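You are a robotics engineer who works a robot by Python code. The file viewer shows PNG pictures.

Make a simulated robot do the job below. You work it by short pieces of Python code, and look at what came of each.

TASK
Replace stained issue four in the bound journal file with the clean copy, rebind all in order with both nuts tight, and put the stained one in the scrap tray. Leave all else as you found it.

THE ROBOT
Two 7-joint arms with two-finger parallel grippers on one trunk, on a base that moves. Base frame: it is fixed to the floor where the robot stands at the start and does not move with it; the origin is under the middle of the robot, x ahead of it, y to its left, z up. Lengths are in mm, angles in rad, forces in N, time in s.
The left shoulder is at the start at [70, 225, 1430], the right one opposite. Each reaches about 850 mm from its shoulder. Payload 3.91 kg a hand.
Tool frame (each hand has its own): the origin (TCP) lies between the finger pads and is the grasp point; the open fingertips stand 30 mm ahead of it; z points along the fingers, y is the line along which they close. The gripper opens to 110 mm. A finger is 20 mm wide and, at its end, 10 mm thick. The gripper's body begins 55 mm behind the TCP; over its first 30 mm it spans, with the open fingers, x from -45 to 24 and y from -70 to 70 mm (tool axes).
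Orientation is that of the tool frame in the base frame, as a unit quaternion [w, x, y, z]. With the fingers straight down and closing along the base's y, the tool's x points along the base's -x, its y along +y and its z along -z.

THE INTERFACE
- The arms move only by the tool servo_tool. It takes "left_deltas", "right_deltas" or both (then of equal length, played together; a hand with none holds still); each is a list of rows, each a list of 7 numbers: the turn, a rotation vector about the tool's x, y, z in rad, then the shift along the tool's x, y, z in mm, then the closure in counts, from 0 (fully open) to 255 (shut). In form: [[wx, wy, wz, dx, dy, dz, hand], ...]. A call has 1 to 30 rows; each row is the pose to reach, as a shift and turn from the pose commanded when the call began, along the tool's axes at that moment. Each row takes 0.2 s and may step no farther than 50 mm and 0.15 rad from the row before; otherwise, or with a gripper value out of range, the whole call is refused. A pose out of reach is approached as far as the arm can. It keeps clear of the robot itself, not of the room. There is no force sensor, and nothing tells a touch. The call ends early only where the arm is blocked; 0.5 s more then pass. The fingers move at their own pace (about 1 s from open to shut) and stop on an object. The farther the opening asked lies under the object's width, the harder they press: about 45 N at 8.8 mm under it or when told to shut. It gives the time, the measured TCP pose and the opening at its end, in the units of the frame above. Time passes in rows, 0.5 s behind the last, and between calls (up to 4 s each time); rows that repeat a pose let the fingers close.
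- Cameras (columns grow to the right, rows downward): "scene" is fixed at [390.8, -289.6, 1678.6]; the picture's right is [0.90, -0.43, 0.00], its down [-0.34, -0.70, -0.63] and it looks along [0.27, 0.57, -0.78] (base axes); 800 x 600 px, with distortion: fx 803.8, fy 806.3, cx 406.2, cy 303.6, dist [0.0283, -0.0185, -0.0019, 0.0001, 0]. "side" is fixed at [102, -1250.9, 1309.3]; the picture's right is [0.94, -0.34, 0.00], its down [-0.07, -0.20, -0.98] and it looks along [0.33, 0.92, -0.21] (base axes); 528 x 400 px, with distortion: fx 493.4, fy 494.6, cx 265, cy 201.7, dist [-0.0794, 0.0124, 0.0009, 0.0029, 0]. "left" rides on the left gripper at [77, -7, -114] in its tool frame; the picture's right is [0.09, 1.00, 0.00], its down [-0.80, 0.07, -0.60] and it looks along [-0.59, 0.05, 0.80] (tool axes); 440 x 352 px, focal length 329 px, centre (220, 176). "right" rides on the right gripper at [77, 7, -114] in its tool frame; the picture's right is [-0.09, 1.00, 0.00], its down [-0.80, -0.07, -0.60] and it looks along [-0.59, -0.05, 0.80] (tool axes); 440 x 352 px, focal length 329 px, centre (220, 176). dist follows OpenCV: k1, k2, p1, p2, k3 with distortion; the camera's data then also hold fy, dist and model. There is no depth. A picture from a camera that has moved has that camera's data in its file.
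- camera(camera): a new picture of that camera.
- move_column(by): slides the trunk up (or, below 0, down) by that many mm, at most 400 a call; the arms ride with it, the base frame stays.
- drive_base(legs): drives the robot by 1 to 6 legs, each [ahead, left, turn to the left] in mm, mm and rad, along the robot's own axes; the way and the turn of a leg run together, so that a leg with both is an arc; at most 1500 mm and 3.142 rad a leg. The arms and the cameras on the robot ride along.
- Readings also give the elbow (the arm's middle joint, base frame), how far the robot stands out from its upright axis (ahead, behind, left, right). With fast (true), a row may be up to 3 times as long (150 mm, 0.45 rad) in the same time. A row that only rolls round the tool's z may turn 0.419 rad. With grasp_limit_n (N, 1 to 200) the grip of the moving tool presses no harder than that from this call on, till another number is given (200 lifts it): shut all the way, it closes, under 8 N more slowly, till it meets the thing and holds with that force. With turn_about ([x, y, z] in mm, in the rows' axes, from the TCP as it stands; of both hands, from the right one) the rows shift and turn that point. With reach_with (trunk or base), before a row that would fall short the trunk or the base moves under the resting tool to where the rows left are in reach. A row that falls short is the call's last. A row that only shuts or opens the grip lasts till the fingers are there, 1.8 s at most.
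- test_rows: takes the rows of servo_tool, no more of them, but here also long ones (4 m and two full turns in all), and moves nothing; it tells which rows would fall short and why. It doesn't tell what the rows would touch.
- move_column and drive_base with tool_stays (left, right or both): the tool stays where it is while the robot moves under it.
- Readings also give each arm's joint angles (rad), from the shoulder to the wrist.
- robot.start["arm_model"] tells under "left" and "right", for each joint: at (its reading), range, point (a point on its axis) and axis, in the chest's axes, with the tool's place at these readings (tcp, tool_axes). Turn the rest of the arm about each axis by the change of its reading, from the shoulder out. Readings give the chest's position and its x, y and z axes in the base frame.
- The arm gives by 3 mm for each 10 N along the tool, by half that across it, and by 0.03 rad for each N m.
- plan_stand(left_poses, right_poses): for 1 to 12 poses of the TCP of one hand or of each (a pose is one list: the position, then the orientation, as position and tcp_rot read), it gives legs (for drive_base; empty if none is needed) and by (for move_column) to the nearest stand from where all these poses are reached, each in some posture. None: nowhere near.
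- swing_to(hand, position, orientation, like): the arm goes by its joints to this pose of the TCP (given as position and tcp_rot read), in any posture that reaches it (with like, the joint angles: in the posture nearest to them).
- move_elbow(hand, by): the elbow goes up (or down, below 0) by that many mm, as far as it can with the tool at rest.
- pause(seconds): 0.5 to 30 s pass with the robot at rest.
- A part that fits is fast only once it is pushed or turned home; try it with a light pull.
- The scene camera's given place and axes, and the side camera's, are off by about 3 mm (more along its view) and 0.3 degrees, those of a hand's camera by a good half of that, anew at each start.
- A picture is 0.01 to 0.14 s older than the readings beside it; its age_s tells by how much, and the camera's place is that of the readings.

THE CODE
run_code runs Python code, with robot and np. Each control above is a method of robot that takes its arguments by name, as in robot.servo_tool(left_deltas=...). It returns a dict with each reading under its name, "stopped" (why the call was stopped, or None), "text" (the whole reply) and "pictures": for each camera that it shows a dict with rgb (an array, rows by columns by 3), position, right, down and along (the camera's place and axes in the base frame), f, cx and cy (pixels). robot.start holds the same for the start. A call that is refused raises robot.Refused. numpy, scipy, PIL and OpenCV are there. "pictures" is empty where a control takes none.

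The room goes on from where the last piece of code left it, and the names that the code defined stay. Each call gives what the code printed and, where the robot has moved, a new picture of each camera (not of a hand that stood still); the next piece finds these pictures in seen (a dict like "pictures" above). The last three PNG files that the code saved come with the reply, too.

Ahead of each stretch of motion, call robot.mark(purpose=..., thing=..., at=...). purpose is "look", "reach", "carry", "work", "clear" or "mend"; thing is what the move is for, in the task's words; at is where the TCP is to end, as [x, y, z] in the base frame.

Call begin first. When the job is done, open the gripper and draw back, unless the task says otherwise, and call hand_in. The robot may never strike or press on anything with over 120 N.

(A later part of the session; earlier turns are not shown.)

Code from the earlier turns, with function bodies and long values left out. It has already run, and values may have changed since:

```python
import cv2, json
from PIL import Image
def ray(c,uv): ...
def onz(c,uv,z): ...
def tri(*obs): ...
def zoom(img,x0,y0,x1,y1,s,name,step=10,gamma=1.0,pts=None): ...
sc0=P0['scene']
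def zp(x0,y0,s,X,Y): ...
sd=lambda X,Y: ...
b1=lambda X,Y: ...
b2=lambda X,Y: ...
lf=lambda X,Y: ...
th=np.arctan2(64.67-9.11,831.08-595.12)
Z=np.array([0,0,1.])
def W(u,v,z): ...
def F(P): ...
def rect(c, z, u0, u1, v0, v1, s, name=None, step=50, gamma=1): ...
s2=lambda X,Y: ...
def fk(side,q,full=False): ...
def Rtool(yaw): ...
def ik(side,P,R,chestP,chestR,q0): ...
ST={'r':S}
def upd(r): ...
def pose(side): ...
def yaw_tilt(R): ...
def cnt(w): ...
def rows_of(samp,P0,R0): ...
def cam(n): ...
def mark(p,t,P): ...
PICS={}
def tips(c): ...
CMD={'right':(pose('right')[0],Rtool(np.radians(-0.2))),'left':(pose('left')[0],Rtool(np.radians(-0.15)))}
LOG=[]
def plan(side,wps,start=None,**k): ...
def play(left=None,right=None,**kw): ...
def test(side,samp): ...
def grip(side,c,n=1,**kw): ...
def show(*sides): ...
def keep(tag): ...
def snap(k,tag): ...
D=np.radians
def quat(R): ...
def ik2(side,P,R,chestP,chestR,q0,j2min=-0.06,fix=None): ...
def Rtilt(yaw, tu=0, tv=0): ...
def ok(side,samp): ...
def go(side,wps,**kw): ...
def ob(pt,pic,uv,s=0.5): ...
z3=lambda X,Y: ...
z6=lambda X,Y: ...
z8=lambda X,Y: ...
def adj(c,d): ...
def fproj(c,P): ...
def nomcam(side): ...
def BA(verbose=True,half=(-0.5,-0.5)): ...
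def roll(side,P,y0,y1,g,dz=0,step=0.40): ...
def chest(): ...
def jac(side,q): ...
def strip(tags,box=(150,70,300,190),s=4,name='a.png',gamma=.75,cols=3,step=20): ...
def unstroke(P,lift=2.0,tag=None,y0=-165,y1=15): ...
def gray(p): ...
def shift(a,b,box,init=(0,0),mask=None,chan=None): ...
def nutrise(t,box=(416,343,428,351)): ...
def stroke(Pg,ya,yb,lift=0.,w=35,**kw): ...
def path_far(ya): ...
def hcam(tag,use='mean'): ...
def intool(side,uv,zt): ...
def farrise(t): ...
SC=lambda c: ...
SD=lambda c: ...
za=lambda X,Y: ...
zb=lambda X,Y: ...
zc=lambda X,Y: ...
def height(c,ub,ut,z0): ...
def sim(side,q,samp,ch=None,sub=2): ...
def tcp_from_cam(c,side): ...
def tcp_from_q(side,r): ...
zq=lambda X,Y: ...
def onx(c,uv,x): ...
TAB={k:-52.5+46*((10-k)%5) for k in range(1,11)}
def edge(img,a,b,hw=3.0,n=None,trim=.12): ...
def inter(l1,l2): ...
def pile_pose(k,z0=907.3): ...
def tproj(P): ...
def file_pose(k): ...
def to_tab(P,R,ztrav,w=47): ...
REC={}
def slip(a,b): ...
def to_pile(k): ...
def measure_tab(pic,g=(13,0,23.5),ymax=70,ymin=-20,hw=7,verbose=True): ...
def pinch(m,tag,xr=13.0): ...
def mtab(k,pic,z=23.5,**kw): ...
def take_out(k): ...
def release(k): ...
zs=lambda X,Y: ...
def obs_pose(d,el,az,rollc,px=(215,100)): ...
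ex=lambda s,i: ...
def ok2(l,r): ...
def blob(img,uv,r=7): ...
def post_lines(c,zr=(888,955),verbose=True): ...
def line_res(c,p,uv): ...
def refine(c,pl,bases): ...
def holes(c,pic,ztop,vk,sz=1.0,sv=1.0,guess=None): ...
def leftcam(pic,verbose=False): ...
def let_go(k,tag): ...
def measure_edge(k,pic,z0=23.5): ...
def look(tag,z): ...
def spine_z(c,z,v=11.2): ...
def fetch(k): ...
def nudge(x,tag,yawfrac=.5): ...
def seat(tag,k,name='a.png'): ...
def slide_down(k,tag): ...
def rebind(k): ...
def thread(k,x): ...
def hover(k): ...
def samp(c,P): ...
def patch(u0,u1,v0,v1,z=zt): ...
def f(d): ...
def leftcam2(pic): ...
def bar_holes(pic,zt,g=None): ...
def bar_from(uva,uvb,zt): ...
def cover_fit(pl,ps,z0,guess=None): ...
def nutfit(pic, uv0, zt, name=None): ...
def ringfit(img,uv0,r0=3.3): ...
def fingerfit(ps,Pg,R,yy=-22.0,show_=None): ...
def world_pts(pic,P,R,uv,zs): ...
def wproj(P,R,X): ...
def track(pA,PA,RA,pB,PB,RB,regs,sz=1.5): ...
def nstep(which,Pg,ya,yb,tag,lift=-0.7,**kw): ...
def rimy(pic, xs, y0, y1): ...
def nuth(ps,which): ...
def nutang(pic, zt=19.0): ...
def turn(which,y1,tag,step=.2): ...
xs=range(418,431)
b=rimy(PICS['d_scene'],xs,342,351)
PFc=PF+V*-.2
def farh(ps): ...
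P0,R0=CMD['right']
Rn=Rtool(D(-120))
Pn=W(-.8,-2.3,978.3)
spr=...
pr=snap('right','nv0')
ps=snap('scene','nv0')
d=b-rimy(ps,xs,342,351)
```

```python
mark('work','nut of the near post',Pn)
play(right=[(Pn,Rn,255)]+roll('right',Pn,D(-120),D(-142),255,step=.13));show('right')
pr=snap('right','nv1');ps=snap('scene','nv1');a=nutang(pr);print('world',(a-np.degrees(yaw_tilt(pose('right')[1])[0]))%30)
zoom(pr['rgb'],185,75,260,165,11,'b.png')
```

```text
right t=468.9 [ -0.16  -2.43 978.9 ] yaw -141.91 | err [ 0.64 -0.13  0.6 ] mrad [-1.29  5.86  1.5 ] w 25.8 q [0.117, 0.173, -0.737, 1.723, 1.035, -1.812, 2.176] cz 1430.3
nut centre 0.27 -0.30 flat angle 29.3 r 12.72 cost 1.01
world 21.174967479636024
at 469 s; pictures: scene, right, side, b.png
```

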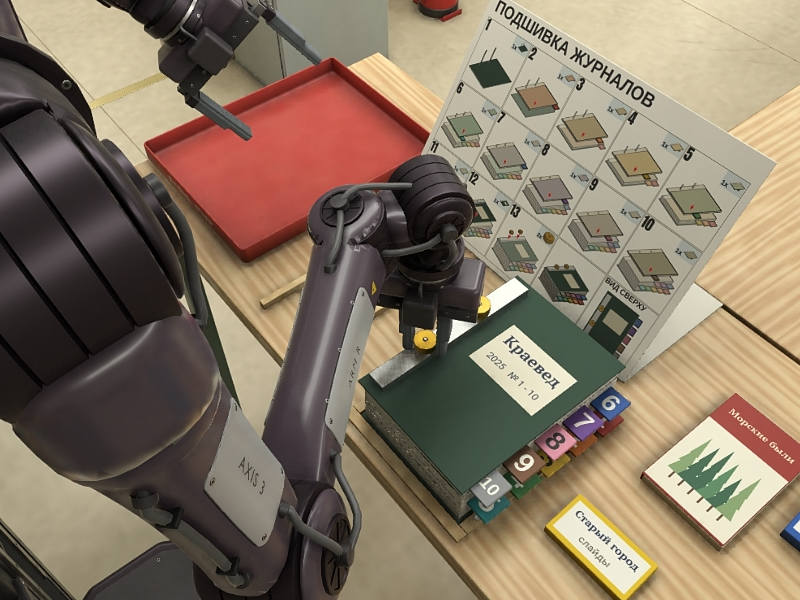

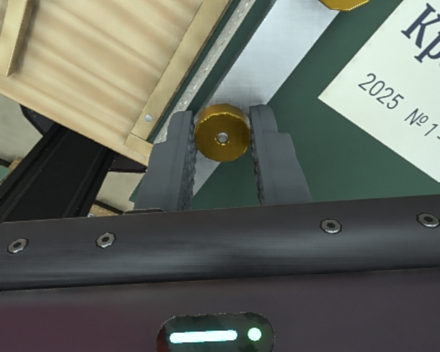

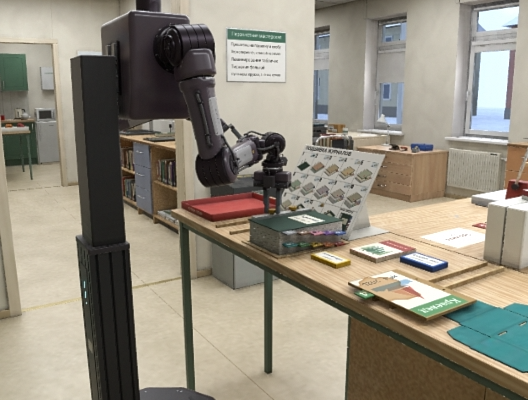

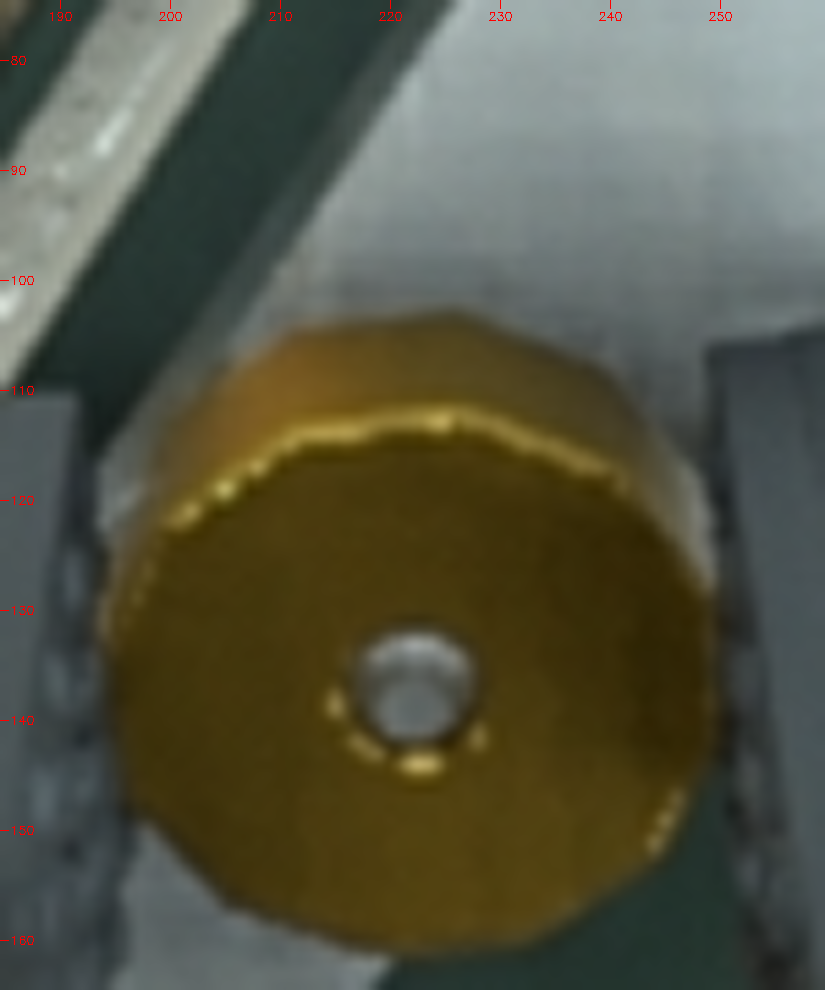

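```python
s=SC(PICS['nu1_scene'])
rect(s,890,-140,380,250,660,2,'a.png',step=50)
rect(s,863,-140,380,250,660,2,'b.png',step=50)
print(REC['st'].keys(),F(REC['st']['cmd'][0]),TAB)
sd=SD(snap('side','nv1'))
for nm,uv in dict(base_front=(165,533),base_fr=(300,560),base_fl=(100,575)).items():
    print(nm,[F(onz(SC(PICS['nv1_scene']),uv,z)) for z in (150,250,350)])
print('leg foot',F(onz(s,(246,458),0)))
Image.fromarray(PICS['0_scene']['rgb']).save('c.png')
```

```text
dict_keys(['cmd', 'meas', 'm']) [ -95.  -518.   900.5] {1: 131.5, 2: 85.5, 3: 39.5, 4: -6.5, 5: -52.5, 6: 131.5, 7: 85.5, 8: 39.5, 9: -6.5, 10: -52.5}
base_front [array([-315.4 ,  402.62,  150.  ]), array([-317.54,  350.12,  250.  ]), array([-319.67,  297.63,  350.  ])]
base_fr [array([-138.5 ,  189.39,  150.  ]), array([-152.21,  150.84,  250.  ]), array([-165.92,  112.3 ,  350.  ])]
base_fl [array([-451.7,  405.7,  150. ]), array([-444.92,  353.01,  250.  ]), array([-438.14,  300.31,  350.  ])]
leg foot [-79.94 525.65   0.  ]
at 469 s; pictures: a.png, b.png, c.png
```

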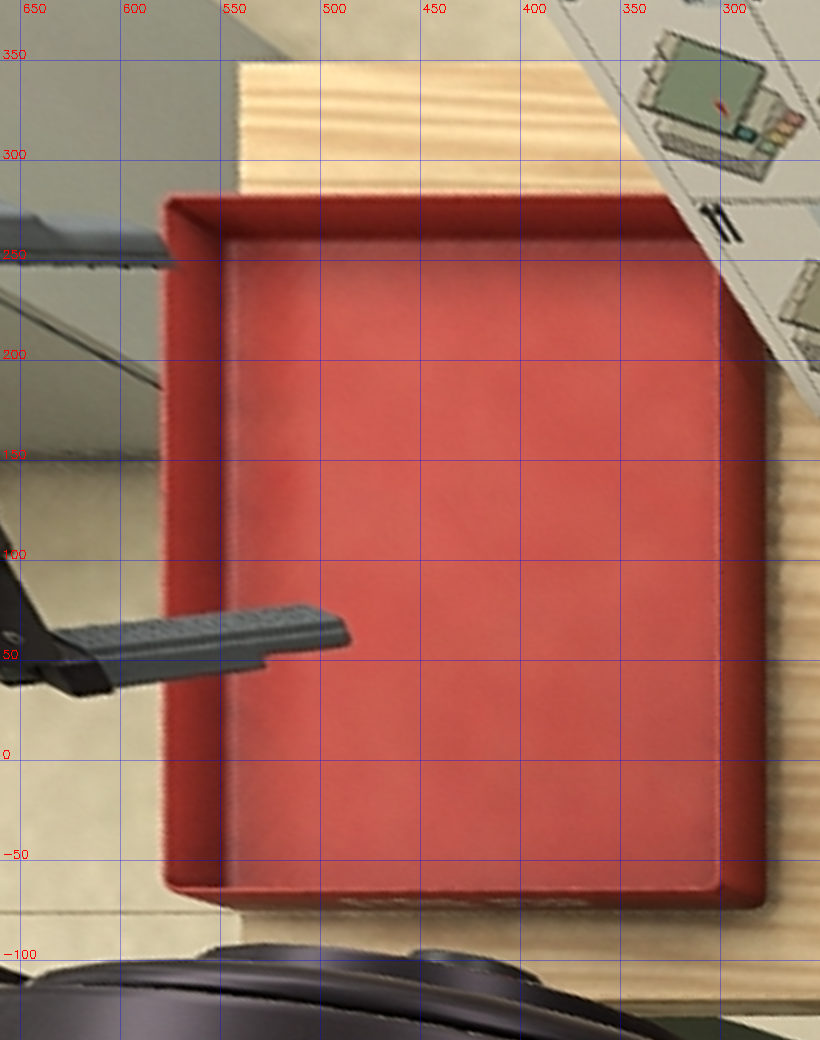

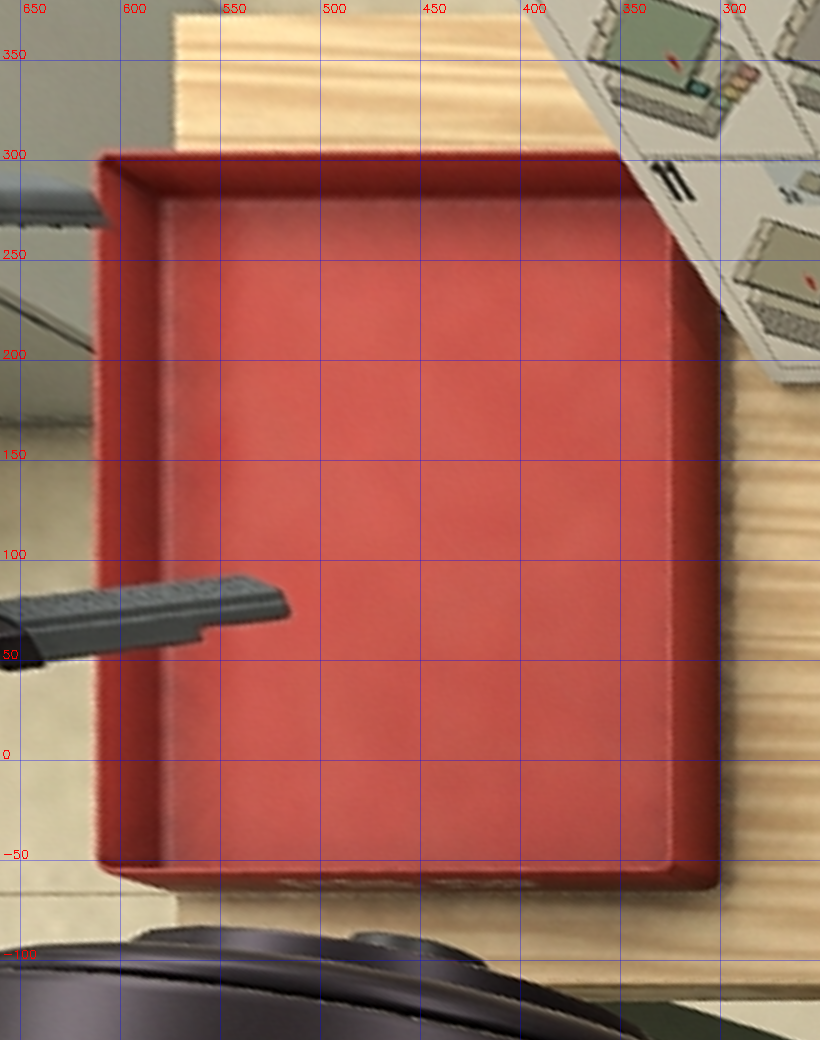

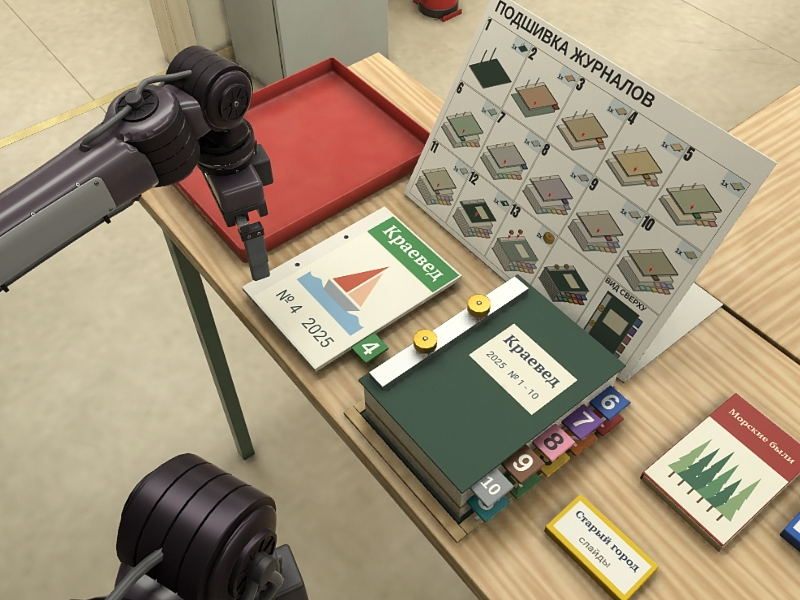

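```python
P0,R0=CMD['right'];Pt=W(-95.8,-518.2,900.5);Rt=Rtool(D(-180))
spr=[(P0,R0,cnt(47))]+plan('right',[dict(P=P0+Z*10,v=12,g=cnt(47)),dict(P=np.r_[P0[:2],1008],b=16,v=24),dict(P=np.r_[Pt[:2],1008],R=Rt,b=70,v=42),dict(P=Pt+Z*18,v=30),dict(P=Pt,v=8)])
print(np.array([np.r_[F(s[0]),np.degrees(yaw_tilt(s[1])[0])] for s in spr]))
q=ST['r']['right_joint angles'];o=sim('right',q,spr);print(o[-1],o[:,1].min());test('right',spr)
for vr in (20,50,80):
    sp2=plan('right',[dict(P=Pt+Z*120,b=40),dict(P=W(-20,vr,1020),R=Rtool(D(-90))),dict(P=W(50,vr,980)),dict(P=W(50,vr,896))],start=(Pt,Rt))
    o2=sim('right',o[-1][:7],sp2);print(vr,o2[-1],o2[:,1].min(),o2[:,7].max())
    test('right',plan('right',[dict(P=W(-20,vr,1020),R=Rtool(D(-90))),dict(P=W(50,vr,980)),dict(P=W(50,vr,896))]))
print(REC['st']['m'],F(REC['st']['meas'][0]))
for t,c,r in LOG:
    if abs(F(c['right'][0][0])[1]+518)<30: print('%.1f'%t,F(c['right'][0][0]),F(c['right'][1][0]),r['right_gripper_width'],r['right_joint angles'])
Image.fromarray(PICS['nv1_side']['rgb'][220:340,300:500]).resize((1200,720),Image.BICUBIC).save('a.png')
```

```text
[[  -0.8    -2.3   978.3  -142.  ]
 [  -0.8    -2.3   987.1  -142.  ]
 [  -1.48   -5.97 1005.37 -142.  ]
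 [  -7.65  -39.48 1008.   -144.74]
 [ -15.2   -80.49 1008.   -147.76]
 [ -22.75 -121.5  1008.   -150.78]
 [ -30.3  -162.51 1008.   -153.8 ]
 [ -37.85 -203.52 1008.   -156.82]
 [ -45.4  -244.52 1008.   -159.84]
 [ -52.96 -285.53 1008.   -162.86]
 [ -60.51 -326.54 1008.   -165.88]
 [ -68.06 -367.55 1008.   -168.9 ]
 [ -75.61 -408.56 1008.   -171.92]
 [ -83.16 -449.57 1008.   -174.94]
 [ -90.56 -489.74 1002.3  -178.55]
 [ -94.94 -513.55  983.48 -180.  ]
 [ -95.8  -518.2   954.46 -180.  ]
 [ -95.8  -518.2   926.5  -180.  ]
 [ -95.8  -518.2   915.   -180.  ]
 [ -95.8  -518.2   907.06 -180.  ]
 [ -95.8  -518.2   900.5  -180.  ]]
[ 0.37  0.23  1.02  1.05  0.98 -1.33  1.15  0.  ] 0.1613138917251128
every row is in reach
20 [ 0.13 -0.13 -0.43  1.31  0.63 -1.46  1.37  0.  ] -0.13180097736629476 1.8358672269641322e-10
every row is in reach
50 [ 0.16 -0.16 -0.48  1.26  0.61 -1.45  1.46  0.  ] -0.1600241031764315 2.206024465642887e-10
every row is in reach
80 [ 0.19 -0.19 -0.52  1.2   0.58 -1.44  1.54  0.  ] -0.19416241494408182 2.0231477551339734e-10
every row is in reach
[12.24  0.19 23.5  -0.   30.28 36.24] [ -95.25 -517.54  900.  ]
203.1 [ -95.5 -520.   913.5] [ -97.55 -520.29  912.2 ] 35.4 [0.262, 0.227, 0.937, 1.159, 0.84, -1.463, 1.344]
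204.2 [ -95.  -518.   900.5] [ -95.25 -517.54  900.  ] 35.4 [0.284, 0.204, 0.979, 1.136, 0.815, -1.403, 1.346]
205.0 [ -95.  -518.   900.5] [ -95.9  -518.11  898.3 ] 47.3 [0.284, 0.211, 0.972, 1.122, 0.817, -1.407, 1.349]
at 469 s; pictures: scene, side, a.png
```

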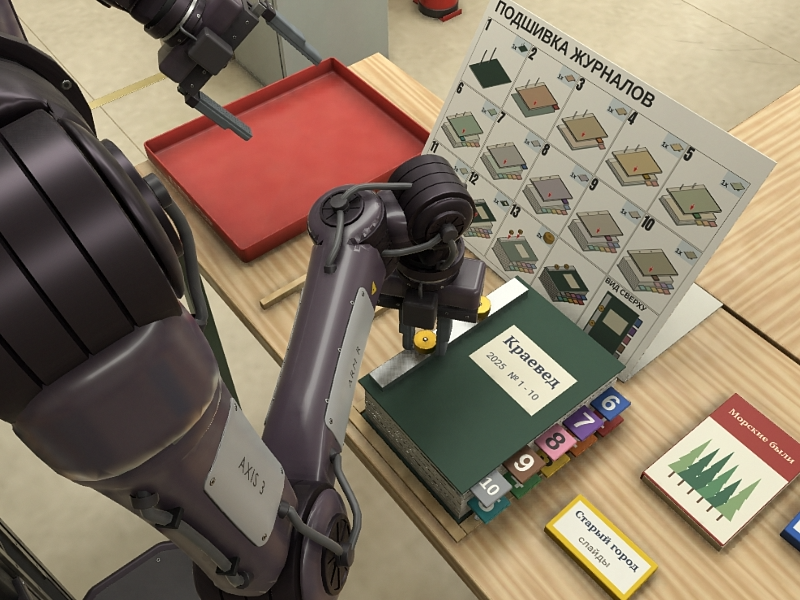

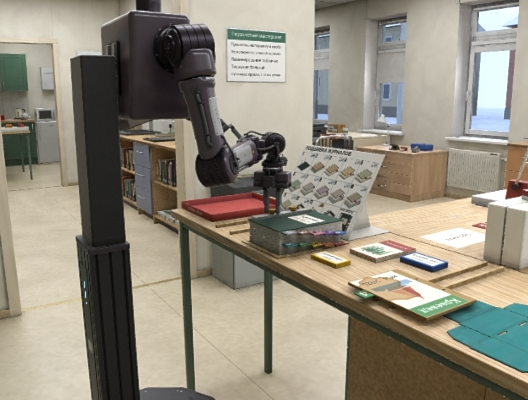

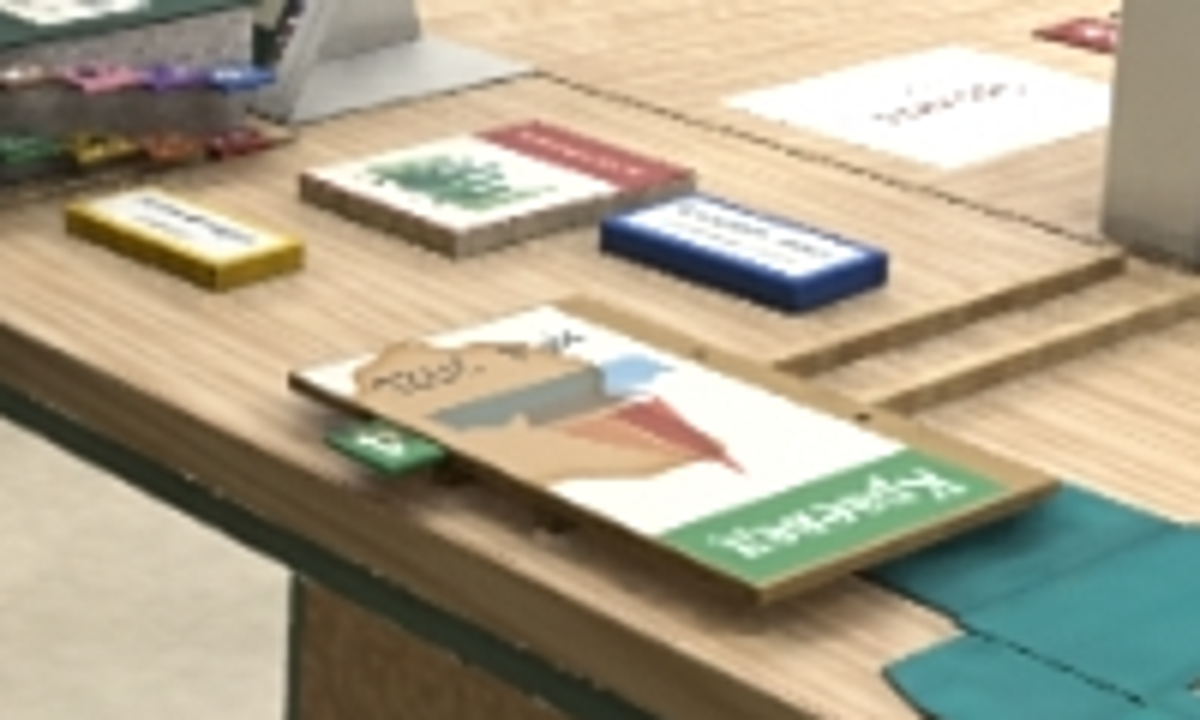

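```python
Pt=W(-96.3,-518.0,900.3)
spr=[(P0,R0,cnt(47))]+plan('right',[dict(P=P0+Z*10,v=12,g=cnt(47)),dict(P=np.r_[P0[:2],1008],b=16,v=24),dict(P=np.r_[Pt[:2],1008],R=Rt,b=70,v=42),dict(P=Pt+Z*20,v=28),dict(P=Pt,v=7)])
ok('right',spr)
mark('clear','nut of the near post',np.r_[P0[:2],1008])
play(right=spr[:1])
mark('reach','stained issue four',Pt)
play(right=spr[1:]);show('right')
pr=snap('right','st5');ps=snap('scene','st5')
m=mtab(4,pr);print(m)
farh(ps);d=b-rimy(ps,xs,342,351);print('near height %.2f'%(d.mean()/.54))
zoom(ps['rgb'],340,260,660,550,4,'a.png',step=0)
```

```text
right t=474.7 [ -98.69 -518.17  901.2 ] yaw -179.92 | err [-2.39 -0.17  0.9 ] mrad [0.   0.   1.33] w 46.9 q [0.312, 0.215, 0.99, 1.105, 0.894, -1.386, 1.255] cz 1429.7
tab (z=23.5): edge x 14.98  y -0.33  yaw -7.7 mrad  width 35.67 depth 29.98
[14.98 -0.33 23.5  -0.01 29.98 35.67]
far height -1.72 [-1.12 -1.27 -0.87 -0.62 -0.75 -0.99 -1.25 -1.06 -0.91 -0.78 -0.86 -1.19 -1.3 ]
near height -1.43
at 475 s; pictures: scene, right, side, a.png
```

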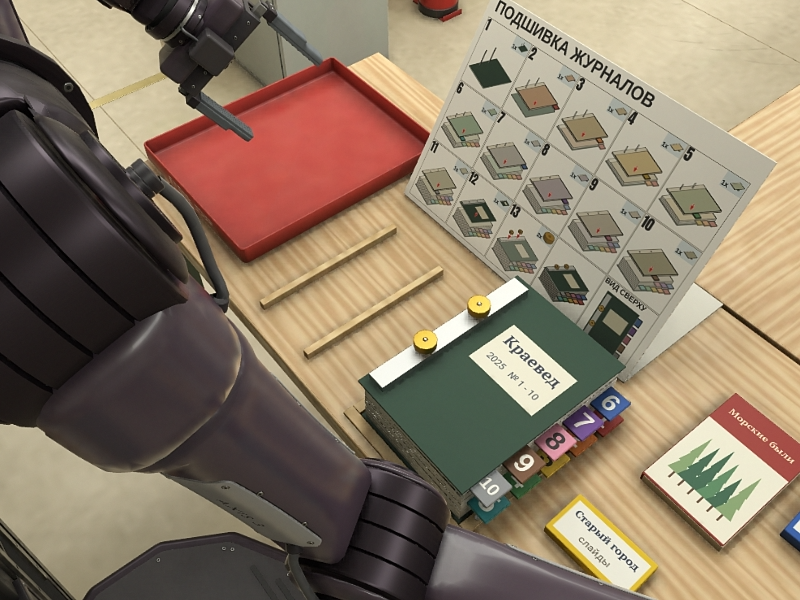

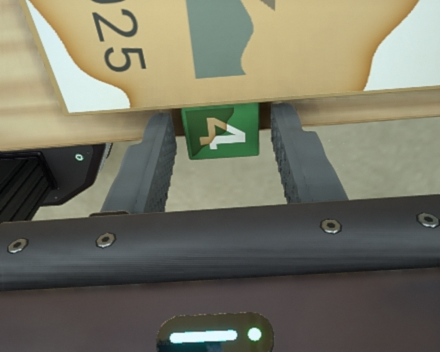

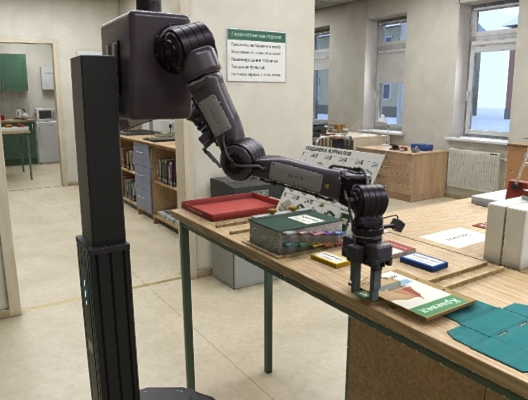

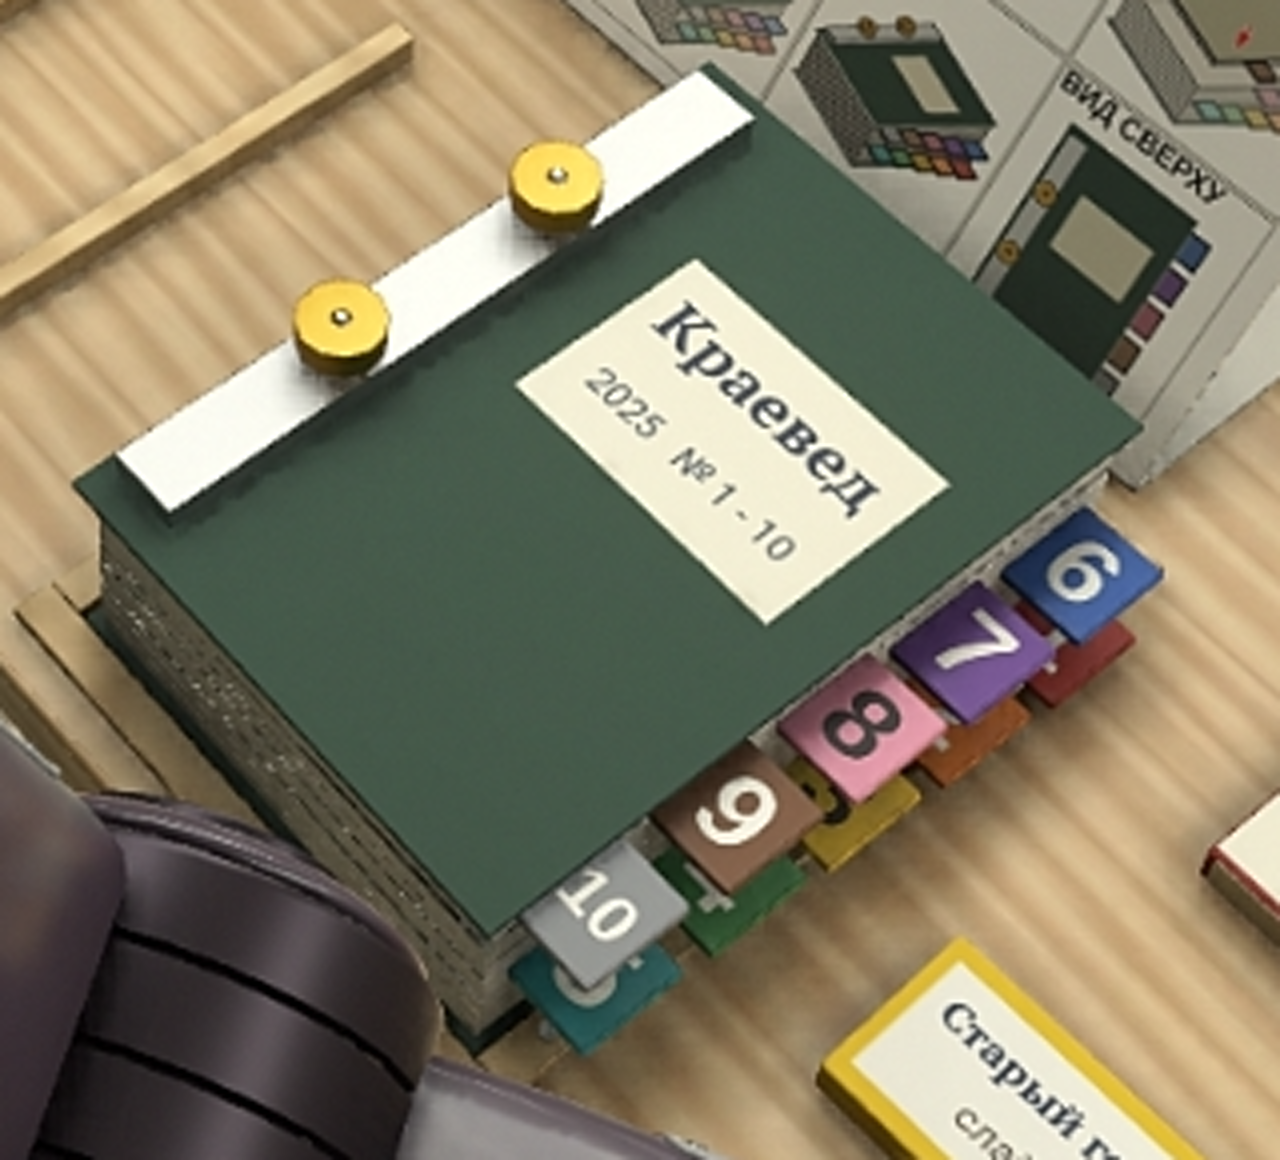

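```python
pinch(m,'st6',xr=12.6)
m1=mtab(4,PICS['st6_right'])
P0,R0=CMD['right'];Pm=W(-30,5,1022);Rm=Rtool(D(-90))
sp=plan('right',[dict(P=np.r_[P0[:2],1022],v=18,b=50),dict(P=Pm,R=Rm,v=32)],acc=0.2)
print(np.array([np.r_[F(s[0]),np.degrees(yaw_tilt(s[1])[0])] for s in sp]))
o=sim('right',ST['r']['right_joint angles'],sp);print(o[-1],o[:,1].min());ok('right',sp)
mark('carry','stained issue four',W(50,350,895.5))
play(right=sp[:5]);show('right')
pr=snap('right','st7');m2=mtab(4,pr)
```

```text
right t=476.0 [ -95.98 -519.74  901.  ] yaw 179.96 | err [-1.58 -2.    0.7 ] mrad [ 0.23  1.99 -0.66] w 35.3 q [0.316, 0.22, 0.984, 1.094, 0.894, -1.382, 1.26] cz 1429.7
tab (z=23.5): edge x 14.05  y 0.11  yaw -2.5 mrad  width 36.23 depth 29.85
[[ -94.4  -517.74  904.49 -180.  ]
 [ -94.4  -517.74  917.07 -180.  ]
 [ -94.4  -517.74  934.96 -180.  ]
 [ -94.4  -517.74  952.94 -180.  ]
 [ -94.4  -517.74  970.92 -180.  ]
 [ -94.19 -516.04  988.78 -180.  ]
 [ -93.32 -509.   1005.16 -180.  ]
 [ -91.82 -496.82 1015.85 -177.45]
 [ -88.99 -473.83 1021.82 -172.47]
 [ -85.08 -442.12 1022.   -166.98]
 [ -81.17 -410.39 1022.   -161.52]
 [ -77.26 -378.67 1022.   -156.06]
 [ -73.36 -346.94 1022.   -150.59]
 [ -69.45 -315.21 1022.   -145.13]
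 [ -65.54 -283.49 1022.   -139.67]
 [ -61.63 -251.76 1022.   -134.21]
 [ -57.72 -220.04 1022.   -128.74]
 [ -53.81 -188.31 1022.   -123.28]
 [ -49.91 -156.58 1022.   -117.82]
 [ -46.   -124.86 1022.   -112.36]
 [ -42.09  -93.13 1022.   -106.9 ]
 [ -38.18  -61.41 1022.   -101.43]
 [ -34.61  -32.45 1022.    -96.45]
 [ -32.05  -11.66 1022.    -92.87]
 [ -30.53    0.74 1022.    -90.73]
 [ -30.      5.   1022.    -90.  ]]
[ 0.05  0.23 -0.72  1.94  0.69 -1.9   1.63  0.  ] 0.22109553868920437
right t=477.5 [ -97.4  -518.37  969.7 ] yaw -179.92 | err [-3.   -0.64 -1.22] mrad [7.12 9.24 1.33] w 35.3 q [0.166, 0.319, 0.749, 1.285, 1.075, -1.7, 1.271] cz 1430.8
tab (z=23.5): edge x 13.94  y 0.18  yaw -7.1 mrad  width 36.37 depth 29.74
at 477 s; pictures: scene, right, side
```

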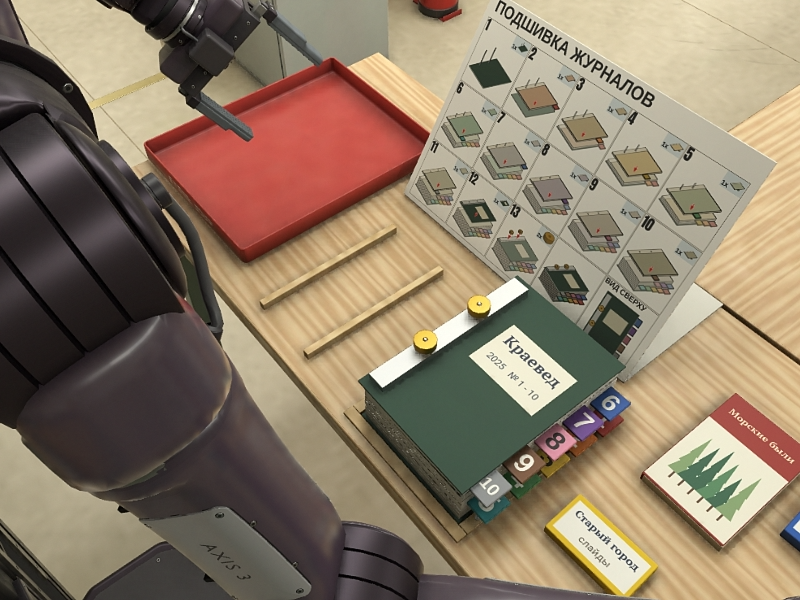

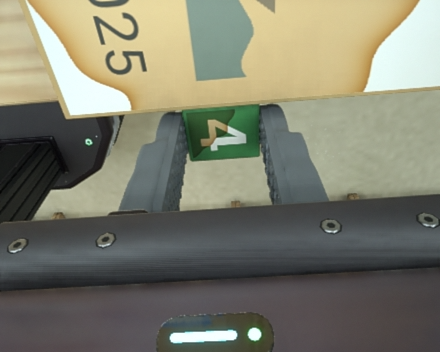

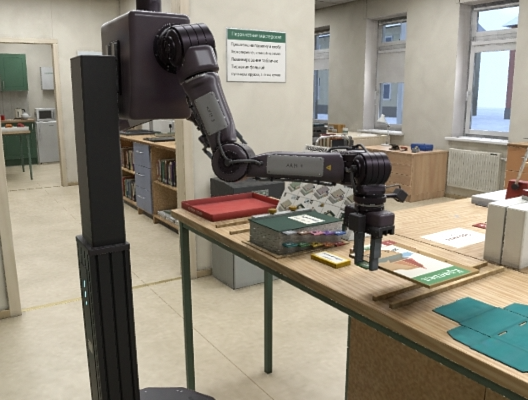

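```python
print(slip('st6','st7'))
P0,R0=CMD['right'];Pm=W(-15,5,1020)
sp=plan('right',[dict(P=np.r_[P0[:2],1020],v=18,b=40),dict(P=Pm,R=Rm,v=32)],acc=0.2)
ok('right',sp);play(right=sp);show('right')
pr=snap('right','st8');print(slip('st6','st8'))
print(ST['r']['stands out'],ST['r']['robot x, y, heading'],th)
```

```text
(array([0.01, 0.01]), array([-0.02,  0.1 ]))
right t=483.1 [ -16.24    4.75 1018.7 ] yaw -90.18 | err [-1.24 -0.25 -1.3 ] mrad [-0.33 -2.81 -3.07] w 35.3 q [0.038, 0.194, -0.66, 1.918, 0.609, -1.876, 1.644] cz 1430.4
(array([-0.06, -0.03]), array([-0.2 ,  0.19]))
[479.0, 265.0, 497.0, 339.0] [225.1, 175.7, 0.224] 0.23125128851557888
at 483 s; pictures: scene, right, side
```

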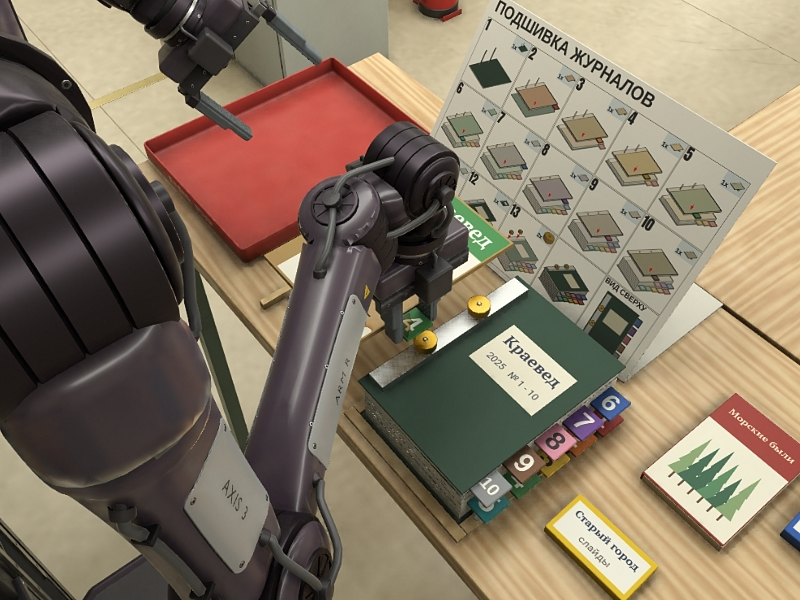

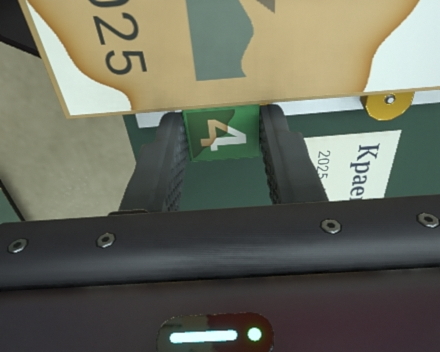

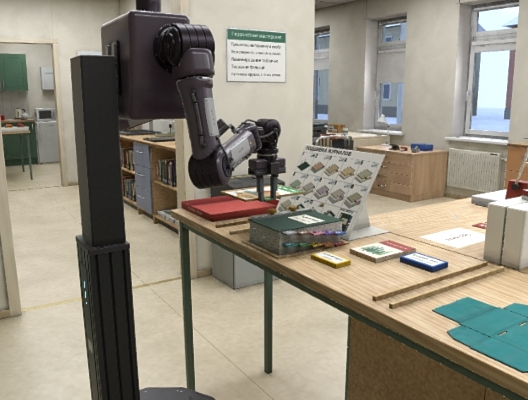

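```python
s=SC(PICS['0_scene'])
for nm,uv in dict(cab_corner=(285,78),cab_left=(238,62),pillar=(203,68),pillar2=(232,55),tape=(0,143)).items(): print(nm,F(onz(s,uv,0)))
sd=SD(PICS['nv1_side'])
for nm,uv in dict(pillar=(190,280),cab=(234,288),shelf=(178,245),shelf2=(125,212)).items(): print(nm,F(onz(sd,uv,0)))
print(F(np.array(ST['r']['left_elbow'])),F(pose('left')[0]))
```

```text
cab_corner [ 793.42 1680.75    0.  ]
cab_left [ 715.94 1860.05    0.  ]
pillar [ 602.72 1905.69    0.  ]
pillar2 [ 721.19 1908.69    0.  ]
tape [ -96.45 1957.47    0.  ]
pillar [ 532.8  1870.01    0.  ]
cab [ 729.02 1564.18    0.  ]
shelf [ 803.15 2722.39    0.  ]
shelf2 [ 794.68 4260.82    0.  ]
[-379.68  508.87 1207.1 ] [   9.07  300.31 1119.4 ]
at 483 s; pictures: none, as the robot has not moved
```

```python
r=upd(robot.drive_base(legs=[[-12.0,345.0,0.0]]))
print(r['text'][:600])
for s_ in ('left','right'): CMD[s_]=pose(s_)
show();print(r['robot x, y, heading'])
pr=snap('right','st9');ps=snap('scene','st9');print(slip('st6','st9'))
```

```text
time: 485.8
left_position: [490.2, 803.3, 1120.2]
left_tcp_rot: [0.315, 0.703, 0.619, 0.156]
left_gripper_width: 109.9
left_joint angles: [-0.302, 0.691, 0.215, 2.307, -1.197, -0.562, -0.213]
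left_elbow: [62.8, 919.5, 1206.0]
right_position: [532.8, 508.4, 1018.8]
right_tcp_rot: [-0.001, 0.622, 0.783, 0.001]
right_gripper_width: 35.3
right_joint angles: [0.037, 0.195, -0.658, 1.92, 0.609, -1.876, 1.642]
right_elbow: [287.1, 263.9, 1135.1]
trunk travel left (down, up): [-926.0, 14.0]
robot x, y, heading: [135.2, 505.8, 0.224]
stands out: [479.0, 265.0, 495.0, 341.0]
chest position: [139.4, 507.
left t=485.8 [   0.28  642.13 1120.2 ] yaw -114.12 | err [0. 0. 0.] mrad [0. 0. 0.] w 109.9 q [-0.302, 0.691, 0.215, 2.307, -1.197, -0.562, -0.213] cz 1431.0
right t=485.8 [ -25.84  345.32 1018.8 ] yaw -90.18 | err [0. 0. 0.] mrad [0. 0. 0.] w 35.3 q [0.037, 0.195, -0.658, 1.92, 0.609, -1.876, 1.642] cz 1431.0
[135.2, 505.8, 0.224]
(array([0.  , 0.03]), array([-0.08, -0.18]))
at 486 s; pictures: scene, right, left, side
```

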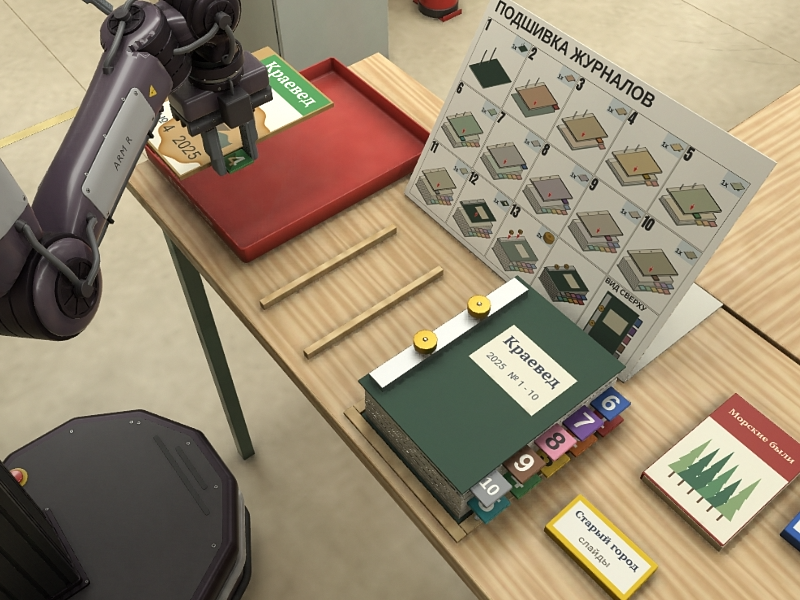

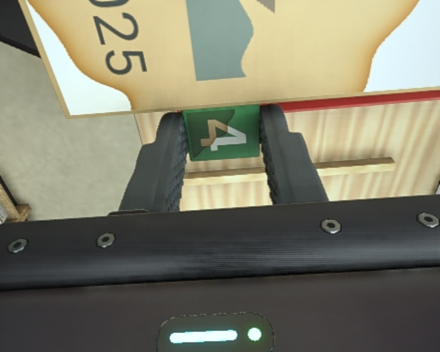

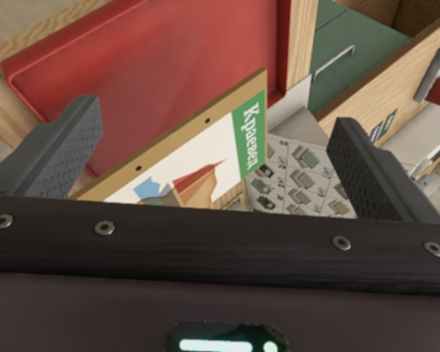

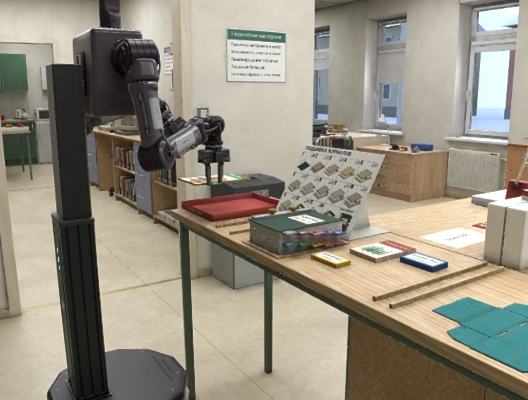

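```python
P0,R0=CMD['right'];Pd=W(50,352,896.3)
sp=plan('right',[dict(P=np.r_[Pd[:2],985],R=Rm,v=26,b=35),dict(P=Pd+Z*16,v=22),dict(P=Pd,v=6)],acc=0.25)
print(np.array([F(s[0]) for s in sp]))
o=sim('right',ST['r']['right_joint angles'],sp);print(o[-1]);ok('right',sp)
play(right=sp);show('right')
pr=snap('right','st10');ps=snap('scene','st10');print(slip('st6','st10'))
Image.fromarray(snap('left','st10')['rgb']).resize((880,704),Image.BICUBIC).save('a.png')
```

```text
[[ -21.09  345.73 1016.68]
 [  -6.82  346.99 1010.32]
 [  15.68  348.98 1000.29]
 [  37.08  350.86  986.14]
 [  47.89  351.81  966.63]
 [  50.    352.    944.87]
 [  50.    352.    924.17]
 [  50.    352.    912.55]
 [  50.    352.    906.55]
 [  50.    352.    900.57]
 [  50.    352.    896.3 ]]
[ 0.14 -0.11 -0.39  1.3   0.51 -1.47  1.46  0.  ]
right t=488.3 [ 51.36 354.26 895.9 ] yaw -90.18 | err [ 1.36  2.26 -0.4 ] mrad [-1.89 -4.05 -3.07] w 35.3 q [0.133, -0.108, -0.398, 1.323, 0.524, -1.47, 1.454] cz 1430.5
(array([0.02, 0.07]), array([-0.08, -0.13]))
at 488 s; pictures: scene, right, side, a.png
```

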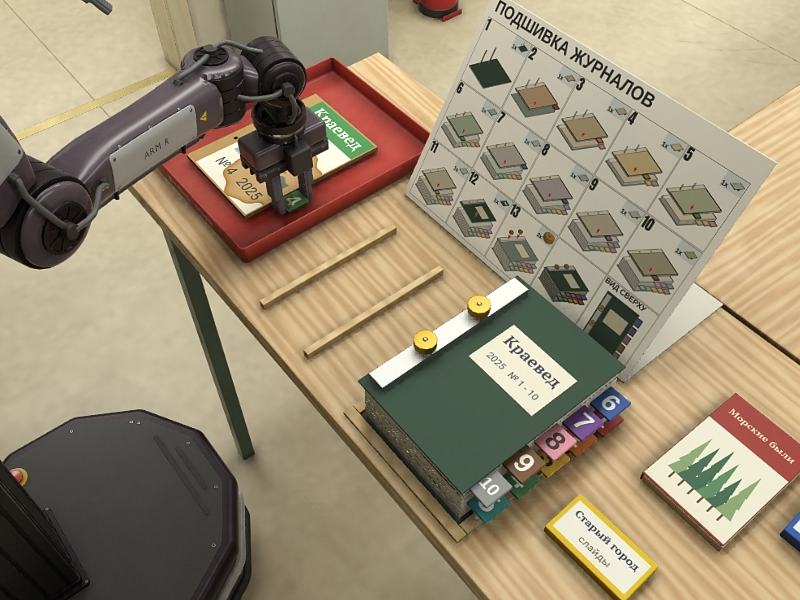

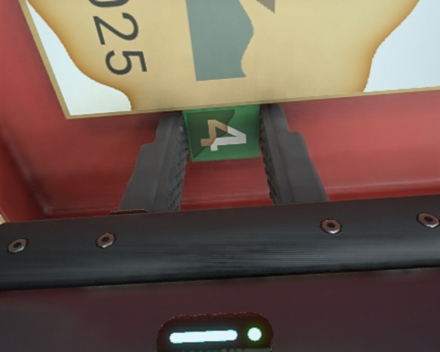

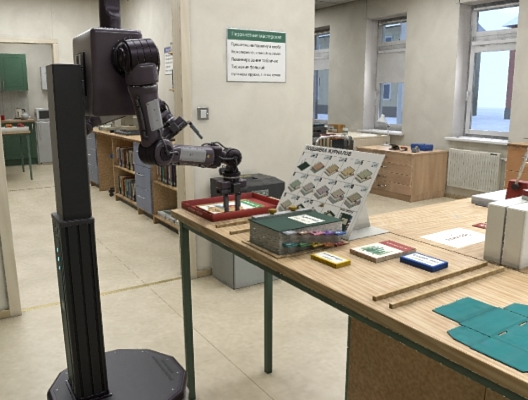

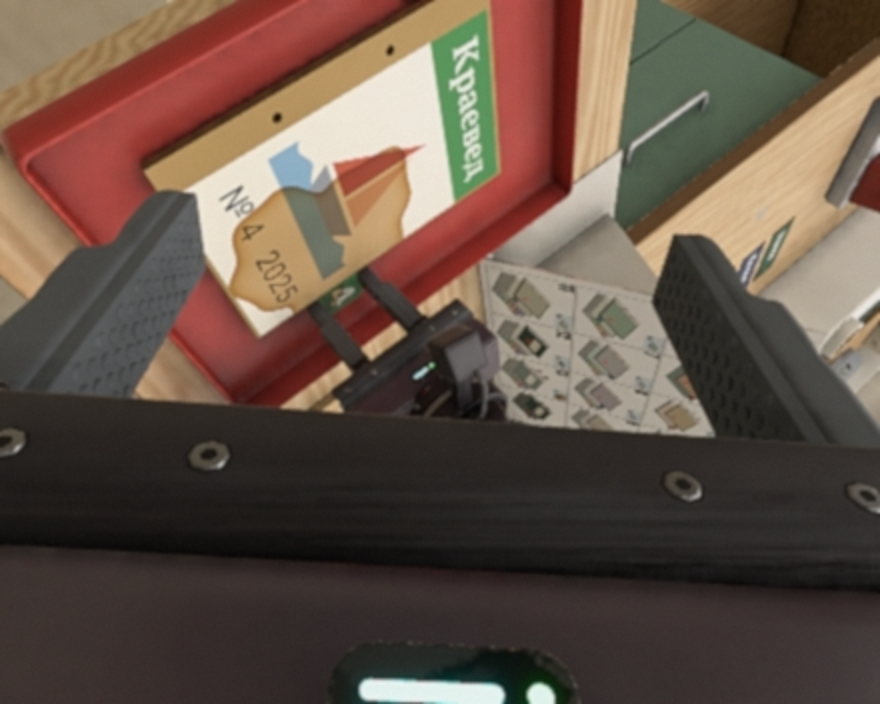

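```python
P0,R0=CMD['right'];Pe=W(-20,290,1035)
sp=[(P0,R0,cnt(52))]+plan('right',[dict(P=P0+Z*14,v=14,g=cnt(52)),dict(P=P0+Z*85,v=30,b=35,g=0),dict(P=Pe,v=34,g=0)],acc=.4)
o=sim('right',ST['r']['right_joint angles'],sp);print(o[-1]);ok('right',sp)
mark('clear','stained issue four',Pe)
play(right=sp);show('right')
pr=snap('right','end');ps=snap('scene','end');pl=snap('left','end');sd=snap('side','end')
farh(ps);d=b-rimy(ps,xs,342,351);print('near height %.2f'%(d.mean()/.54))
for nm,box in dict(card=(560,110,700,230),batten1=(262,280,300,310),batten2=(400,262,445,295),yellow=(560,510,640,580),book=(670,430,790,530),blue=(780,510,800,550),tray=(230,225,290,262),label=(500,350,560,400)).items():
    print(nm,shift(sc0,ps,box))
Image.fromarray(np.hstack([sc0['rgb'],ps['rgb']])).save('a.png')
Image.fromarray(pl['rgb']).resize((880,704),Image.BICUBIC).save('b.png')
s0_=robot.start['pictures']['side']['rgb']
Image.fromarray(np.vstack([cv2.resize(x[170:370,170:528],None,fx=3,fy=3,interpolation=cv2.INTER_CUBIC) for x in (s0_,sd['rgb'])])).save('c.png')
```

```text
[-0.01  0.23 -0.5   1.98  0.61 -1.93  1.49  0.  ]
right t=491.2 [ -21.14  292.84 1033.3 ] yaw -90.18 | err [-1.14  2.84 -1.7 ] mrad [-2.81  0.33 -3.07] w 109.8 q [-0.003, 0.248, -0.518, 1.991, 0.632, -1.929, 1.499] cz 1430.6
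far height -1.72 [-1.12 -1.26 -0.87 -0.59 -0.74 -0.98 -1.25 -1.06 -0.93 -0.78 -0.87 -1.19 -1.3 ]
near height -1.43
card (array([ 0., -0.]), 1.0)
batten1 (array([-0.05,  2.92]), 26.9)
batten2 (array([3.56, 3.25]), 54.6)
yellow (array([-0.35, -0.21]), 2.5)
book (array([-0.01, -0.04]), 1.2)
blue (array([0.19, 0.04]), 30.2)
tray (array([0.33, 0.48]), 25.2)
label (array([-0.08,  1.06]), 3.5)
at 491 s; pictures: scene, right, side, a.png, b.png, c.png
```

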